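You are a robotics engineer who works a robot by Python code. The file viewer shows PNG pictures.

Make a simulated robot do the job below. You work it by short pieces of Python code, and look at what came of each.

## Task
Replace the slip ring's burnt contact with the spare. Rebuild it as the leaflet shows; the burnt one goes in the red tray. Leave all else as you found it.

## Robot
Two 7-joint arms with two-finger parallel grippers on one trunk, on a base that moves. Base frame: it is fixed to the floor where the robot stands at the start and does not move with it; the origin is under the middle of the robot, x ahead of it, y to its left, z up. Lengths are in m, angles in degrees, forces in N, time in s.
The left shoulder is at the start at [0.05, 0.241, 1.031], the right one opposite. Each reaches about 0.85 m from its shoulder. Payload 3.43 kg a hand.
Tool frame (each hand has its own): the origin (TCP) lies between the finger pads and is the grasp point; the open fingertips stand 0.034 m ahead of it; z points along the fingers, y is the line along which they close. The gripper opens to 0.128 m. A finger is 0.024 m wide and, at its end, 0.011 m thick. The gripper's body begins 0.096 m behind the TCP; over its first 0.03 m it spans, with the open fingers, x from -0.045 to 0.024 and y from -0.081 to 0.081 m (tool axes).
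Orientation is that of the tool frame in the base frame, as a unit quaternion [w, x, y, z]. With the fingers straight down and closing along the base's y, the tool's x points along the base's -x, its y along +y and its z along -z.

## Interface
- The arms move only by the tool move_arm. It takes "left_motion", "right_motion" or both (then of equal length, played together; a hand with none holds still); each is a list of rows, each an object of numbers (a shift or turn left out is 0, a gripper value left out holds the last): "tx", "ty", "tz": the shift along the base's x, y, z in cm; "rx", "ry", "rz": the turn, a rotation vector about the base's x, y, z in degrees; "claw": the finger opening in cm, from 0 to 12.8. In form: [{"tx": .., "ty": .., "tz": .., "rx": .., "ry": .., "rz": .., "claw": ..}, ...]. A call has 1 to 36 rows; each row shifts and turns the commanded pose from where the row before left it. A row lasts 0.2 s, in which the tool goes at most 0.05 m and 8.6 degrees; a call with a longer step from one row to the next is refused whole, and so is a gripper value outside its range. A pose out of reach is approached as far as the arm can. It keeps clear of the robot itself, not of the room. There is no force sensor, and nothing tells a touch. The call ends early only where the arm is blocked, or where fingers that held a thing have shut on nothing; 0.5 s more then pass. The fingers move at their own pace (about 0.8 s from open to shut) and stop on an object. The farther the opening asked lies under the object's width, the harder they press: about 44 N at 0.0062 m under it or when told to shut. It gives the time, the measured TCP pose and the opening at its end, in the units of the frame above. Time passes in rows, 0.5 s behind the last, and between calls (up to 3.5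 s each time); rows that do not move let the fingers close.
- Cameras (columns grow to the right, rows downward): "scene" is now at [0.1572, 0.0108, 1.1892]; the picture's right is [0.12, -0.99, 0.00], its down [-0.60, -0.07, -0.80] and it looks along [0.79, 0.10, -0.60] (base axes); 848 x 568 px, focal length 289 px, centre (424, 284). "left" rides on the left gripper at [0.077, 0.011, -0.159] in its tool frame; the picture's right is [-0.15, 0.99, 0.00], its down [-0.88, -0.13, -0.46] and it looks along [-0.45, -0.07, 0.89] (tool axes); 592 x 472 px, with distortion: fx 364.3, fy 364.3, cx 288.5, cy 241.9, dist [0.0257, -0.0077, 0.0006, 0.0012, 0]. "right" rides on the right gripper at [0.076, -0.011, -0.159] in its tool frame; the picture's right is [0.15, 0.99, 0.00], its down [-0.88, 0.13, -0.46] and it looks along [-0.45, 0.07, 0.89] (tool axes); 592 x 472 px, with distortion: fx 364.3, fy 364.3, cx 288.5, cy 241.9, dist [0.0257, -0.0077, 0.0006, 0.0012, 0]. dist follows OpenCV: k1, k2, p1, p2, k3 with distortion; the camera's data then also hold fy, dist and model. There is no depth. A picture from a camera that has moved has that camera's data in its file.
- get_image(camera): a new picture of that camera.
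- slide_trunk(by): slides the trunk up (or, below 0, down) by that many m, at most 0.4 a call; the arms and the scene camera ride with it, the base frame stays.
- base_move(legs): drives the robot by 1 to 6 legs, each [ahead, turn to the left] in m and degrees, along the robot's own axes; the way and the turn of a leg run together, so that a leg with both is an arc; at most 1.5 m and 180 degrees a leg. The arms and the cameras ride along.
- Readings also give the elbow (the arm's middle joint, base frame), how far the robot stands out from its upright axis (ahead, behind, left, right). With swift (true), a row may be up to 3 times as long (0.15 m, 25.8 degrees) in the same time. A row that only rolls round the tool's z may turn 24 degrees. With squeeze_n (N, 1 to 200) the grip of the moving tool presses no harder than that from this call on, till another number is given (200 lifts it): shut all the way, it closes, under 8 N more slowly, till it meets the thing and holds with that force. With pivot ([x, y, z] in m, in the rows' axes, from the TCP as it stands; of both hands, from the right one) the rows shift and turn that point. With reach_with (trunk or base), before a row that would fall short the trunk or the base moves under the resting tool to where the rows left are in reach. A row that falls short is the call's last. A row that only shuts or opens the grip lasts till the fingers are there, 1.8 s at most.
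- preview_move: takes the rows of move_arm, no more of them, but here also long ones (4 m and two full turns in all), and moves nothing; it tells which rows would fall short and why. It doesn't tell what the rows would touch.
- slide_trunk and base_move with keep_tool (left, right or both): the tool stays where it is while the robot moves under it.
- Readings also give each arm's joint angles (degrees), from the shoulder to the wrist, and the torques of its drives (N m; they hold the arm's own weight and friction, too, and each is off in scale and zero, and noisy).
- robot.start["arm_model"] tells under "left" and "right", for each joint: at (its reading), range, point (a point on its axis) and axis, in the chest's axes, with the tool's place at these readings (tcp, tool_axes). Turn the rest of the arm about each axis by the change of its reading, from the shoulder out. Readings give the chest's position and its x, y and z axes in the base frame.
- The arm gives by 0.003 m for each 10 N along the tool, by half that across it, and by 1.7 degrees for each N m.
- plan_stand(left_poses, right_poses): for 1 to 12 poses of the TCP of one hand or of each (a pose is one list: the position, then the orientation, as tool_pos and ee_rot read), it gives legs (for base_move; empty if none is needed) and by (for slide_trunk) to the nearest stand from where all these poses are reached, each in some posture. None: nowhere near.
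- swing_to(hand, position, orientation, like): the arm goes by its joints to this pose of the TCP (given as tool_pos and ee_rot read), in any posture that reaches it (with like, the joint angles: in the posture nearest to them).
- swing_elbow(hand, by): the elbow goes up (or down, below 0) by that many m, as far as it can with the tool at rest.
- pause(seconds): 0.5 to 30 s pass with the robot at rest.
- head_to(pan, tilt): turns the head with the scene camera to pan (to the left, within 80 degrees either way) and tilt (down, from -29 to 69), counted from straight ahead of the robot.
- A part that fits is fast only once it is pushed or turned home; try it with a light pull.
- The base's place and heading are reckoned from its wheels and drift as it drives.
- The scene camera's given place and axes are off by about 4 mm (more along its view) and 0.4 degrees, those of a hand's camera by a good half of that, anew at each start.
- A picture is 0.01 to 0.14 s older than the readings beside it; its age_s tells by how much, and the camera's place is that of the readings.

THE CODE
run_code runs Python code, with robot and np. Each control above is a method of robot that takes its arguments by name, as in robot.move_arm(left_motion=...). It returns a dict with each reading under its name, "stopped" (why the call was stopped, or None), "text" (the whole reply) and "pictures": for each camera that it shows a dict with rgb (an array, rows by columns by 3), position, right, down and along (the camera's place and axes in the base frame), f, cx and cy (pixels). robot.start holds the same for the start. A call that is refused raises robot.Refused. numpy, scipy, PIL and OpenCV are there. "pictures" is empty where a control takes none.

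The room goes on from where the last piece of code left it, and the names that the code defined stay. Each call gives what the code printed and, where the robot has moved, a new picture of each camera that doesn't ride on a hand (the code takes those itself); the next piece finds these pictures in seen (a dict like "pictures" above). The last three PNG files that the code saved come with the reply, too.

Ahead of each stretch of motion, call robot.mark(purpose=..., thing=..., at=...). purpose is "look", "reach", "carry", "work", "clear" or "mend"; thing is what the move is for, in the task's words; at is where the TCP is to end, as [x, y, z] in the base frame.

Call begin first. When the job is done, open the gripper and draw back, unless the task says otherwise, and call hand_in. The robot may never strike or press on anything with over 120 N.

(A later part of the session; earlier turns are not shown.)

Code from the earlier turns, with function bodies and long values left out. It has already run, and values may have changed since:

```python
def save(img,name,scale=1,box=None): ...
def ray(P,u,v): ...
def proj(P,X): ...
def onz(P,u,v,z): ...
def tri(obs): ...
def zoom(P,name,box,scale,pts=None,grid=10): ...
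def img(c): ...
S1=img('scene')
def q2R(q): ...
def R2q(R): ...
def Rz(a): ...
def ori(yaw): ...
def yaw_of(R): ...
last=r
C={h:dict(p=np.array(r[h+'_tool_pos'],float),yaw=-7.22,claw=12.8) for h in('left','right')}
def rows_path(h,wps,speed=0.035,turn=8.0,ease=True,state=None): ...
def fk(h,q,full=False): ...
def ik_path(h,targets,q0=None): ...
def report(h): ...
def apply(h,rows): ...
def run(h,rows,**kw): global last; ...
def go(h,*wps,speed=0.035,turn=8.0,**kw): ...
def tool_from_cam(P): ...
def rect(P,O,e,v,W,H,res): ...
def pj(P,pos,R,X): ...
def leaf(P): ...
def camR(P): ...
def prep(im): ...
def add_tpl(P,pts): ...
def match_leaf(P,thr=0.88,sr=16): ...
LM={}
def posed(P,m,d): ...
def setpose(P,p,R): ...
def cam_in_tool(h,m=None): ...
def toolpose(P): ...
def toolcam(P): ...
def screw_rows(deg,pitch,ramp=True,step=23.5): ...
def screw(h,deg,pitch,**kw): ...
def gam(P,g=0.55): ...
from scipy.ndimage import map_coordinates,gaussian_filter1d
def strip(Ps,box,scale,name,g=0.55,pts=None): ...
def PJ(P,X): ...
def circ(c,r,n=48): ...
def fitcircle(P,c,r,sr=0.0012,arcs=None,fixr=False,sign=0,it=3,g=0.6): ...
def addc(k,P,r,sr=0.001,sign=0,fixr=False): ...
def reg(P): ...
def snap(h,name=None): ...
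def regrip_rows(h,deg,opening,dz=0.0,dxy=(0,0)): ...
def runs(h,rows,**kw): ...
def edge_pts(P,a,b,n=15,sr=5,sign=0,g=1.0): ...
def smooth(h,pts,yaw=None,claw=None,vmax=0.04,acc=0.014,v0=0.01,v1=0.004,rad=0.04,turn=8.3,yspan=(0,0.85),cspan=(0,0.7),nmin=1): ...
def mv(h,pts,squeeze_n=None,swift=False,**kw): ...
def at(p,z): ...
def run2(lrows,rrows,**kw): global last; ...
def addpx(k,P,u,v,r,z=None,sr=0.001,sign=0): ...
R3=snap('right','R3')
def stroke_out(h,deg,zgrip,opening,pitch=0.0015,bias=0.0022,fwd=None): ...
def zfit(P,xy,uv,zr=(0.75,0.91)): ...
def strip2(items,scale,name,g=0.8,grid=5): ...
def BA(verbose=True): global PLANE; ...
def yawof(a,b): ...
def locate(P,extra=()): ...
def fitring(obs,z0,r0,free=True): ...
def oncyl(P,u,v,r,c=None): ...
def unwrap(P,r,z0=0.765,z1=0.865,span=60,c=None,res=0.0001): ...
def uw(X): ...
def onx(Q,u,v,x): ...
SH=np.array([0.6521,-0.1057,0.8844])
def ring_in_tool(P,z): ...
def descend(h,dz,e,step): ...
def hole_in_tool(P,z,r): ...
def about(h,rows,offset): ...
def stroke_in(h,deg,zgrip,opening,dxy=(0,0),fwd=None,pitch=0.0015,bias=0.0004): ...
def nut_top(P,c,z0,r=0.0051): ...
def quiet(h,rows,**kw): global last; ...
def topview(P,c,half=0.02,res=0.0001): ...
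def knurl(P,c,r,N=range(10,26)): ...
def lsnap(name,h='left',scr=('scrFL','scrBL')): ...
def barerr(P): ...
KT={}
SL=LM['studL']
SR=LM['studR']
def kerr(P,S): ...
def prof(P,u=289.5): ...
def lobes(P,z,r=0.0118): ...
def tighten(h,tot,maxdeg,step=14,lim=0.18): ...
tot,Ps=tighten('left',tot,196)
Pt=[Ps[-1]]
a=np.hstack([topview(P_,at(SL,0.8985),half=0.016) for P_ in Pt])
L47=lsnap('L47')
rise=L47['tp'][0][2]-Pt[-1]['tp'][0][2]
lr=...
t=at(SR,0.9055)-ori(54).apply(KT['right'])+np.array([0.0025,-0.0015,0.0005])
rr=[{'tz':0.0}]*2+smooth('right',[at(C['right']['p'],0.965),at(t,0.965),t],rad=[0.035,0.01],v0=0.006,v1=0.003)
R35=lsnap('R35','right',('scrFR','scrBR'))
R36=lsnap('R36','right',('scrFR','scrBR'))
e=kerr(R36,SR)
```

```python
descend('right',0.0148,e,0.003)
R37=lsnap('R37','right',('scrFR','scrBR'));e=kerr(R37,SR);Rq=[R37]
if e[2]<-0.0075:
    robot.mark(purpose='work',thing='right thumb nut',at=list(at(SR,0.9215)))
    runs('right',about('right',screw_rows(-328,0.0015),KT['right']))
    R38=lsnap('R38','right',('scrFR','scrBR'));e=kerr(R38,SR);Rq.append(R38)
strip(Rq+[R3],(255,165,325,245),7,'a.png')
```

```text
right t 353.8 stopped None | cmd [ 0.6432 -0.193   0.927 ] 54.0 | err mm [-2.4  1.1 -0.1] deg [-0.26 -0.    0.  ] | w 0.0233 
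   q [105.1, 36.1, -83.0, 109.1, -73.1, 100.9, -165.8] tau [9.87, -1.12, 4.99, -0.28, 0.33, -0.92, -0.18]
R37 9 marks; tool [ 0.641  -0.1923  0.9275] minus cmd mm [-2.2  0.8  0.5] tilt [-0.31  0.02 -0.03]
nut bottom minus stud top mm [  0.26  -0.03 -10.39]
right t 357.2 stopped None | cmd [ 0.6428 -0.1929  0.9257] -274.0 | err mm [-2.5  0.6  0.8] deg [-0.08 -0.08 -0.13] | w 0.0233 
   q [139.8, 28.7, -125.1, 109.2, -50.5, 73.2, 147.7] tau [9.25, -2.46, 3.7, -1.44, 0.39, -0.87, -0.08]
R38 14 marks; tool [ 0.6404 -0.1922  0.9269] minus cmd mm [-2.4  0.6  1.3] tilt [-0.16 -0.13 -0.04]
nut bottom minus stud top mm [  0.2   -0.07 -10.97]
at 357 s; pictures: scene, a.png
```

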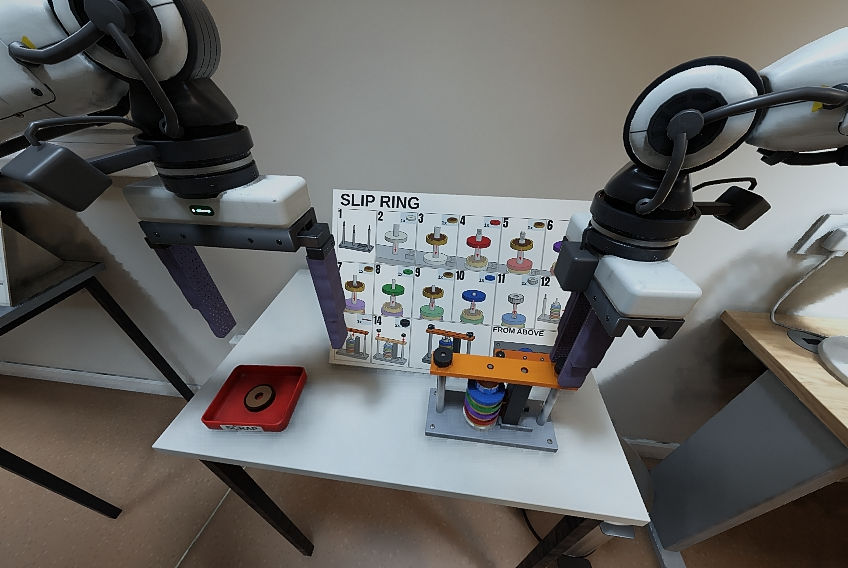

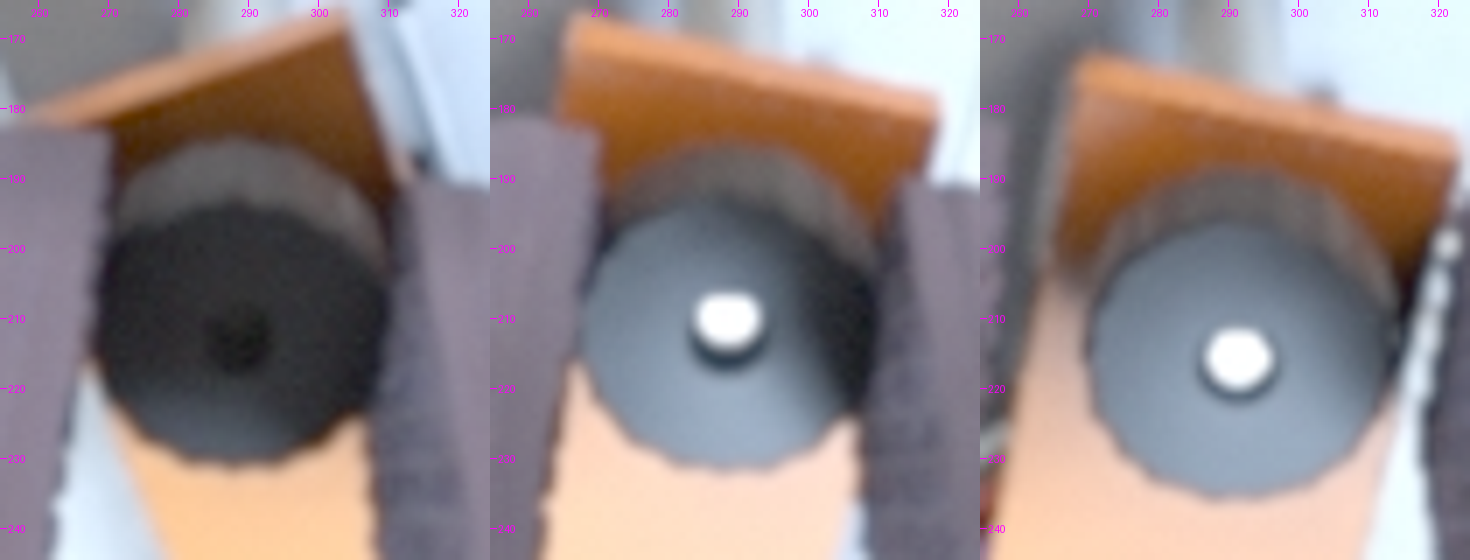

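```python
tot=328;Ru=[]
for i in range(3):
    stroke_in('right',328,0.9264-(tot-328)/360*0.0015,3.4,dxy=(-0.0002,-0.0008) if i==0 else (0,0),bias=0.0003);tot+=328
    P_=lsnap('Ru%d'%tot,'right',('scrFR','scrBR'));Ru.append(P_);print(prof(P_,288.5))
    if last['stopped'] or abs(last['right_joint torques'][6]+0.09)>0.2:break
print(prof(R3,291),prof(R38,288.5))
strip(Ru+[R3],(260,175,320,245),6.5,'a.png')
```

```text
right t 365.0 stopped None | cmd [ 0.6426 -0.1937  0.9247] -274.0 | err mm [-2.3 -0.5  0.3] deg [-0.16  0.17 -0.13] | w 0.0233 
   q [138.0, 29.7, -123.3, 109.3, -52.1, 74.5, 148.7] tau [9.62, -2.34, 3.11, -1.21, 0.16, 0.08, -0.1]
Ru656 13 marks; tool [ 0.6404 -0.1935  0.9254] minus cmd mm [-2.2  0.2  0.7] tilt [-0.16  0.12 -0.01]
('Ru656', np.float64(217.5), np.float64(220.0), np.float64(2.5))
right t 372.8 stopped None | cmd [ 0.6426 -0.1937  0.9234] -274.0 | err mm [-2.5  0.5 -0.1] deg [ 0.16 -0.01 -0.21] | w 0.0234 
   q [137.7, 30.0, -123.0, 109.6, -52.6, 74.2, 149.2] tau [10.05, -1.63, 3.98, -1.99, 0.17, 0.18, -0.16]
Ru984 15 marks; tool [ 0.6402 -0.193   0.9235] minus cmd mm [-2.4  0.7  0.1] tilt [ 0.03 -0.1  -0.2 ]
('Ru984', np.float64(217.7), np.float64(220.1), np.float64(2.4))
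right t 381.3 stopped None | cmd [ 0.6426 -0.1937  0.922 ] -274.0 | err mm [-2.6  1.3 -1. ] deg [-0.07  0.25 -0.3 ] | w 0.0234 
   q [137.5, 29.7, -123.2, 109.4, -52.5, 74.3, 149.2] tau [9.44, -1.66, 3.39, -1.65, 0.14, 0.12, -0.1]
Ru1312 14 marks; tool [ 0.6404 -0.1929  0.922 ] minus cmd mm [-2.3  0.7  0. ] tilt [-0.18  0.15 -0.24]
('Ru1312', np.float64(218.6), np.float64(220.8), np.float64(2.2))
('R3', np.float64(220.1), np.float64(222.4), np.float64(2.3)) ('R38', np.float64(214.5), np.float64(217.4), np.float64(2.9))
at 381 s; pictures: scene, a.png
```

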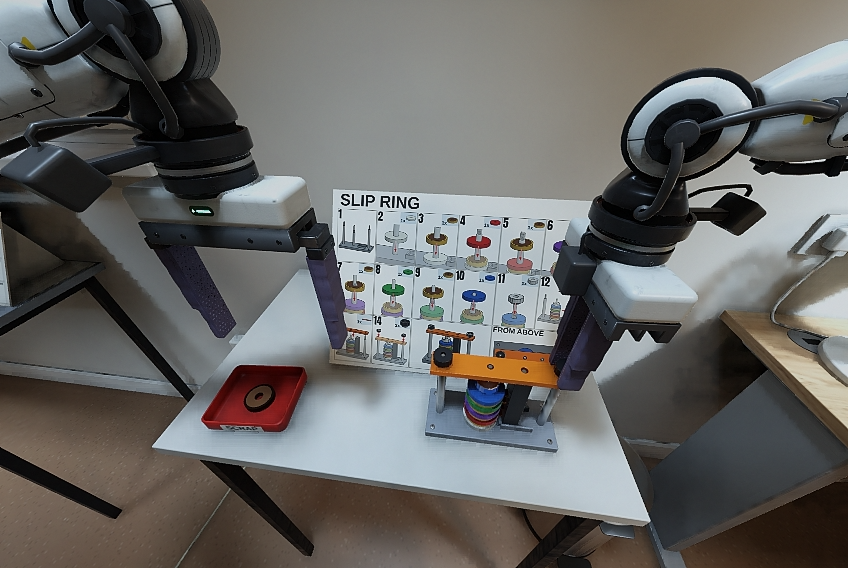

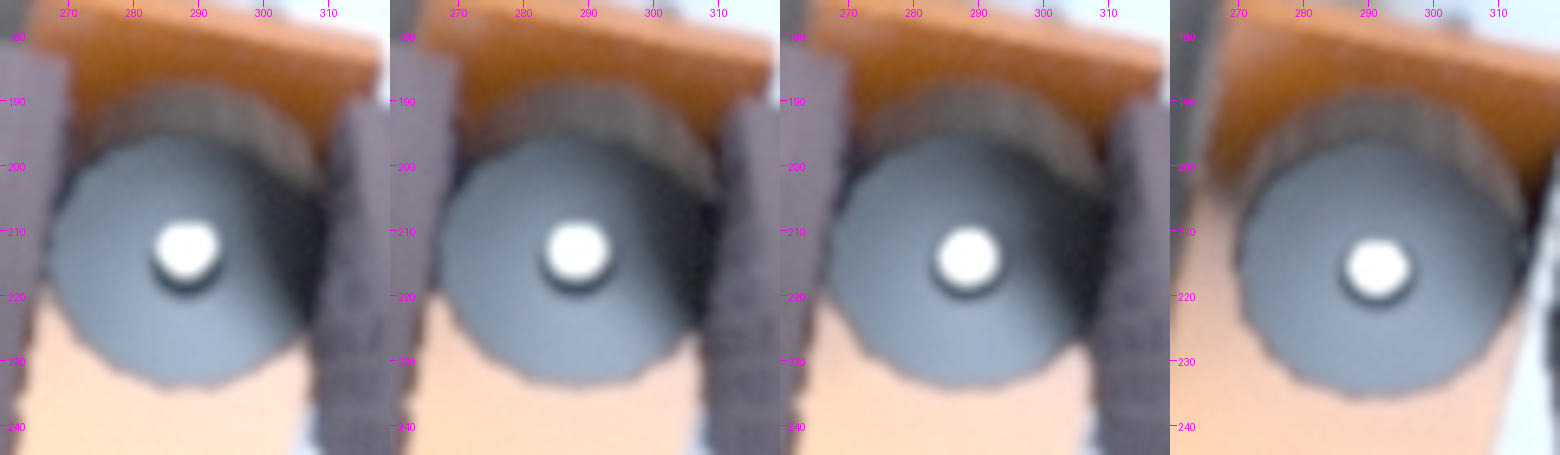

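```python
stroke_in('right',260,0.9216,3.4,fwd=90,bias=0);tot+=90
quiet_=quiet
def quiet(h,rows,**kw): return quiet_(h,rows,**dict(kw,squeeze_n=200))
tot,Ps=tighten('right',tot,168,step=14,lim=0.27)
strip(Ps[-3:],(255,175,325,245),7,'a.png')
```

```text
right t 387.1 stopped None | cmd [ 0.6426 -0.1937  0.9212] -104.0 | err mm [-1.6  1.  -0.5] deg [-0.09 -0.07  0.35] | w 0.0237 
   q [117.2, 36.3, -98.7, 109.9, -67.0, 90.1, -11.5] tau [10.39, -0.78, 5.27, -1.3, 0.21, 0.07, -0.06]
1416 yaw lag -0.15 torque 0.02 w 0.0237 (np.float64(-8.2), np.float64(3.4)) None
1430 yaw lag 0.31 torque -0.04 w 0.0237 (np.float64(-8.6), np.float64(4.7)) None
1444 yaw lag 0.55 torque 0.11 w 0.0237 (np.float64(9.7), np.float64(5.2)) None
1458 yaw lag 0.51 torque 0.21 w 0.0237 (np.float64(-9.3), np.float64(3.9)) None
1472 yaw lag 0.07 torque 0.14 w 0.0236 (np.float64(0.6), np.float64(1.9)) None
at 390 s; pictures: scene, a.png
```

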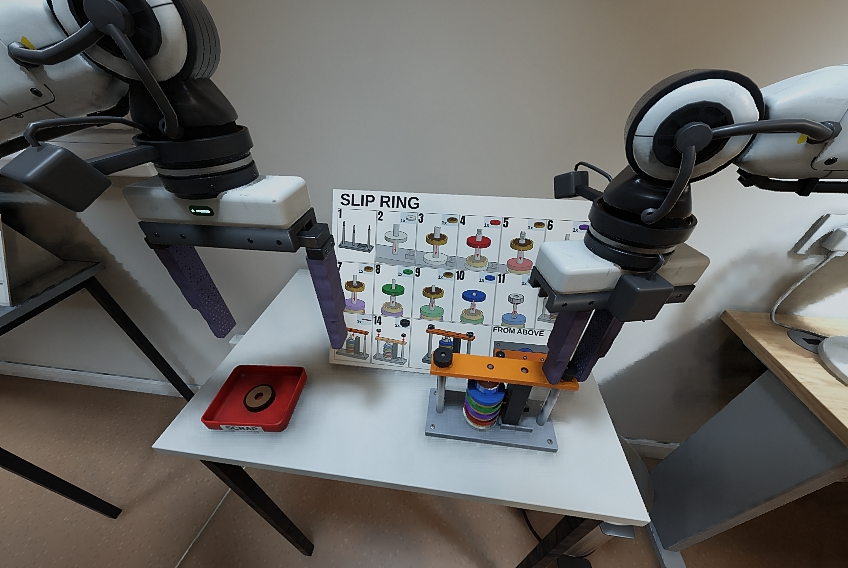

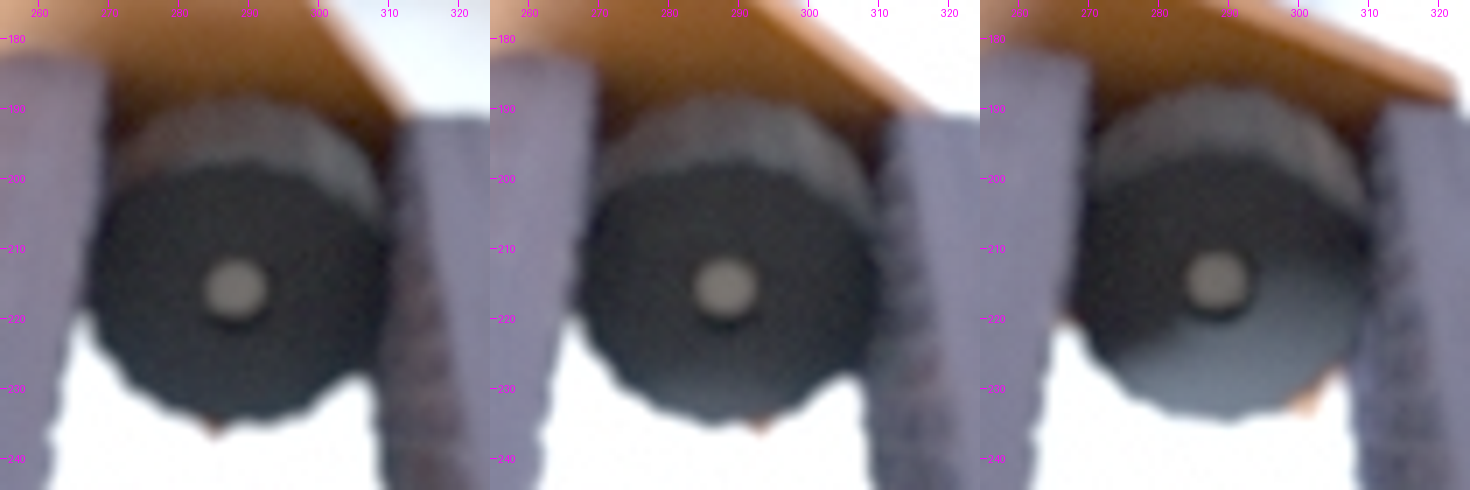

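```python
p0,_=locate(Ps[-1])
run('right',[dict(tz=0.3)])
R39=lsnap('R39','right',());rise=R39['tp'][0][2]-p0[2];print('rise mm',rise*1000);assert rise<0.0018
robot.mark(purpose='clear',thing='right thumb nut',at=[0.60,-0.31,0.99])
run('right',[dict(claw=4.4)])
mv('right',[at(C['right']['p'],0.985),[0.60,-0.31,0.99]],rad=0.03,claw=12.8,cspan=(0.35,1),v1=0.01)
S20=snap('scene','S20');locate(S20)
strip([S1,S20],(420,335,590,460),5,'a.png',g=0.7)
strip([S1,S20],(185,350,320,445),6,'b.png',g=0.8)
for nm,c,r_ in(('left nut',at(SL,0.8985),0.012),('right nut',at(SR,0.8985),0.012),('shaft',SH,0.004),('pin',LM['pin'],0.004)):
    print(nm,[fitcircle(P_,c,r_,sr=0.0012)[0] for P_ in(S1,S20)])
```

```text
t1472 3 marks; tool [ 0.6404 -0.1927  0.9211] minus cmd mm [-2.3  0.9  0.1] tilt [0.05 0.01 0.07]
right t 390.4 stopped None | cmd [ 0.6426 -0.1937  0.9239] -174.0 | err mm [-1.7  1.  -2.4] deg [-0.12  0.11 -0.04] | w 0.0236 
   q [124.9, 34.9, -107.6, 109.8, -62.2, 84.5, 55.9] tau [12.96, -0.7, 6.87, -2.4, 0.05, 0.54, -0.13]
R39 3 marks; tool [ 0.6404 -0.1928  0.921 ] minus cmd mm [-2.3  0.9 -2.9] tilt [ 0.04  0.06 -0.07]
rise mm -0.05330801823555387
right t 391.2 stopped None | cmd [ 0.6426 -0.1937  0.9239] -174.0 | err mm [-3.1 -0.1  0.3] deg [-0.11 -0.01 -0.16] | w 0.0444 
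   q [125.1, 34.9, -107.3, 109.5, -62.0, 84.8, 55.7] tau [10.38, -1.28, 4.76, -1.84, 0.02, 0.1, -0.13]
8 rows
right t 393.4 stopped None | cmd [ 0.6  -0.31  0.99] -174.0 | err mm [-0.9  1.6 -1.7] deg [ 0.13 -0.22  0.07] | w 0.1278 
   q [133.8, 55.5, -105.1, 112.6, -59.3, 100.5, 43.4] tau [8.5, -5.48, 4.67, -1.67, 0.07, 0.17, -0.09]
left nut [array([ 0.6597, -0.0461,  0.8985]), array([ 0.6598, -0.0461,  0.8985])]
right nut [array([ 0.6407, -0.1929,  0.8985]), array([ 0.6402, -0.1927,  0.8985])]
shaft [array([ 0.6513, -0.1056,  0.8844]), array([ 0.652 , -0.1057,  0.8844])]
pin [array([ 0.6465, -0.1476,  0.883 ]), array([ 0.647 , -0.1477,  0.883 ])]
at 393 s; pictures: scene, a.png, b.png
```

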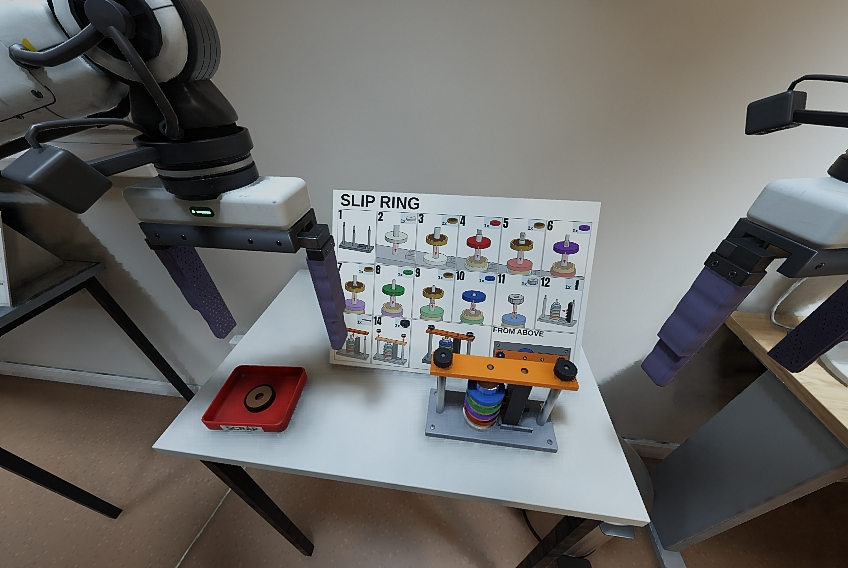

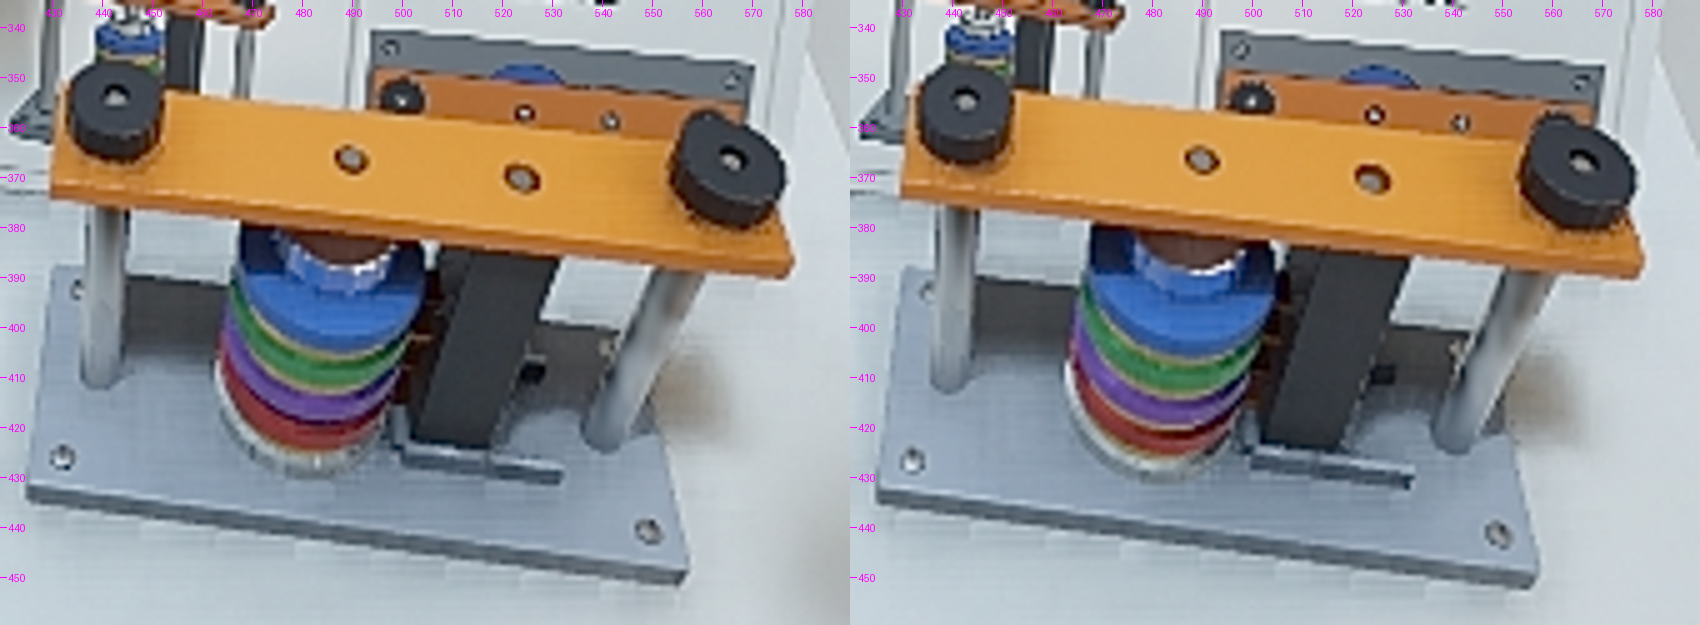

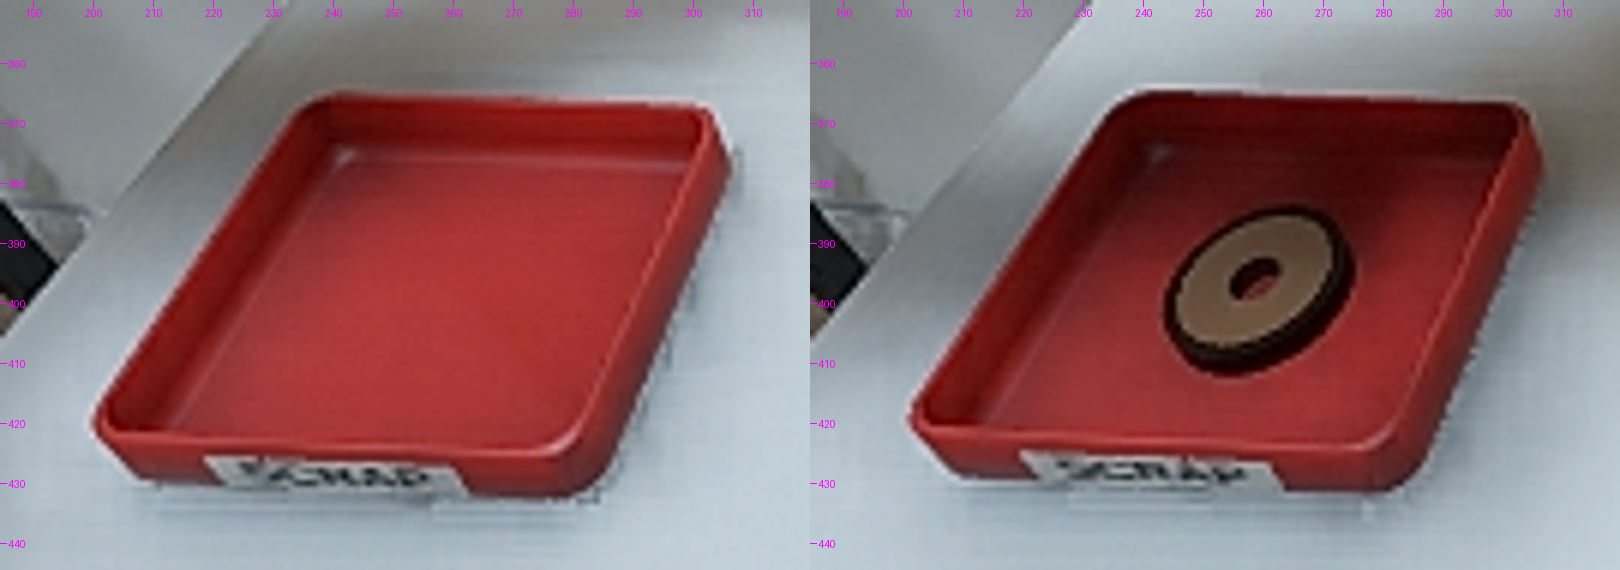

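Request:
hand_in()

```text
Handed in.
```

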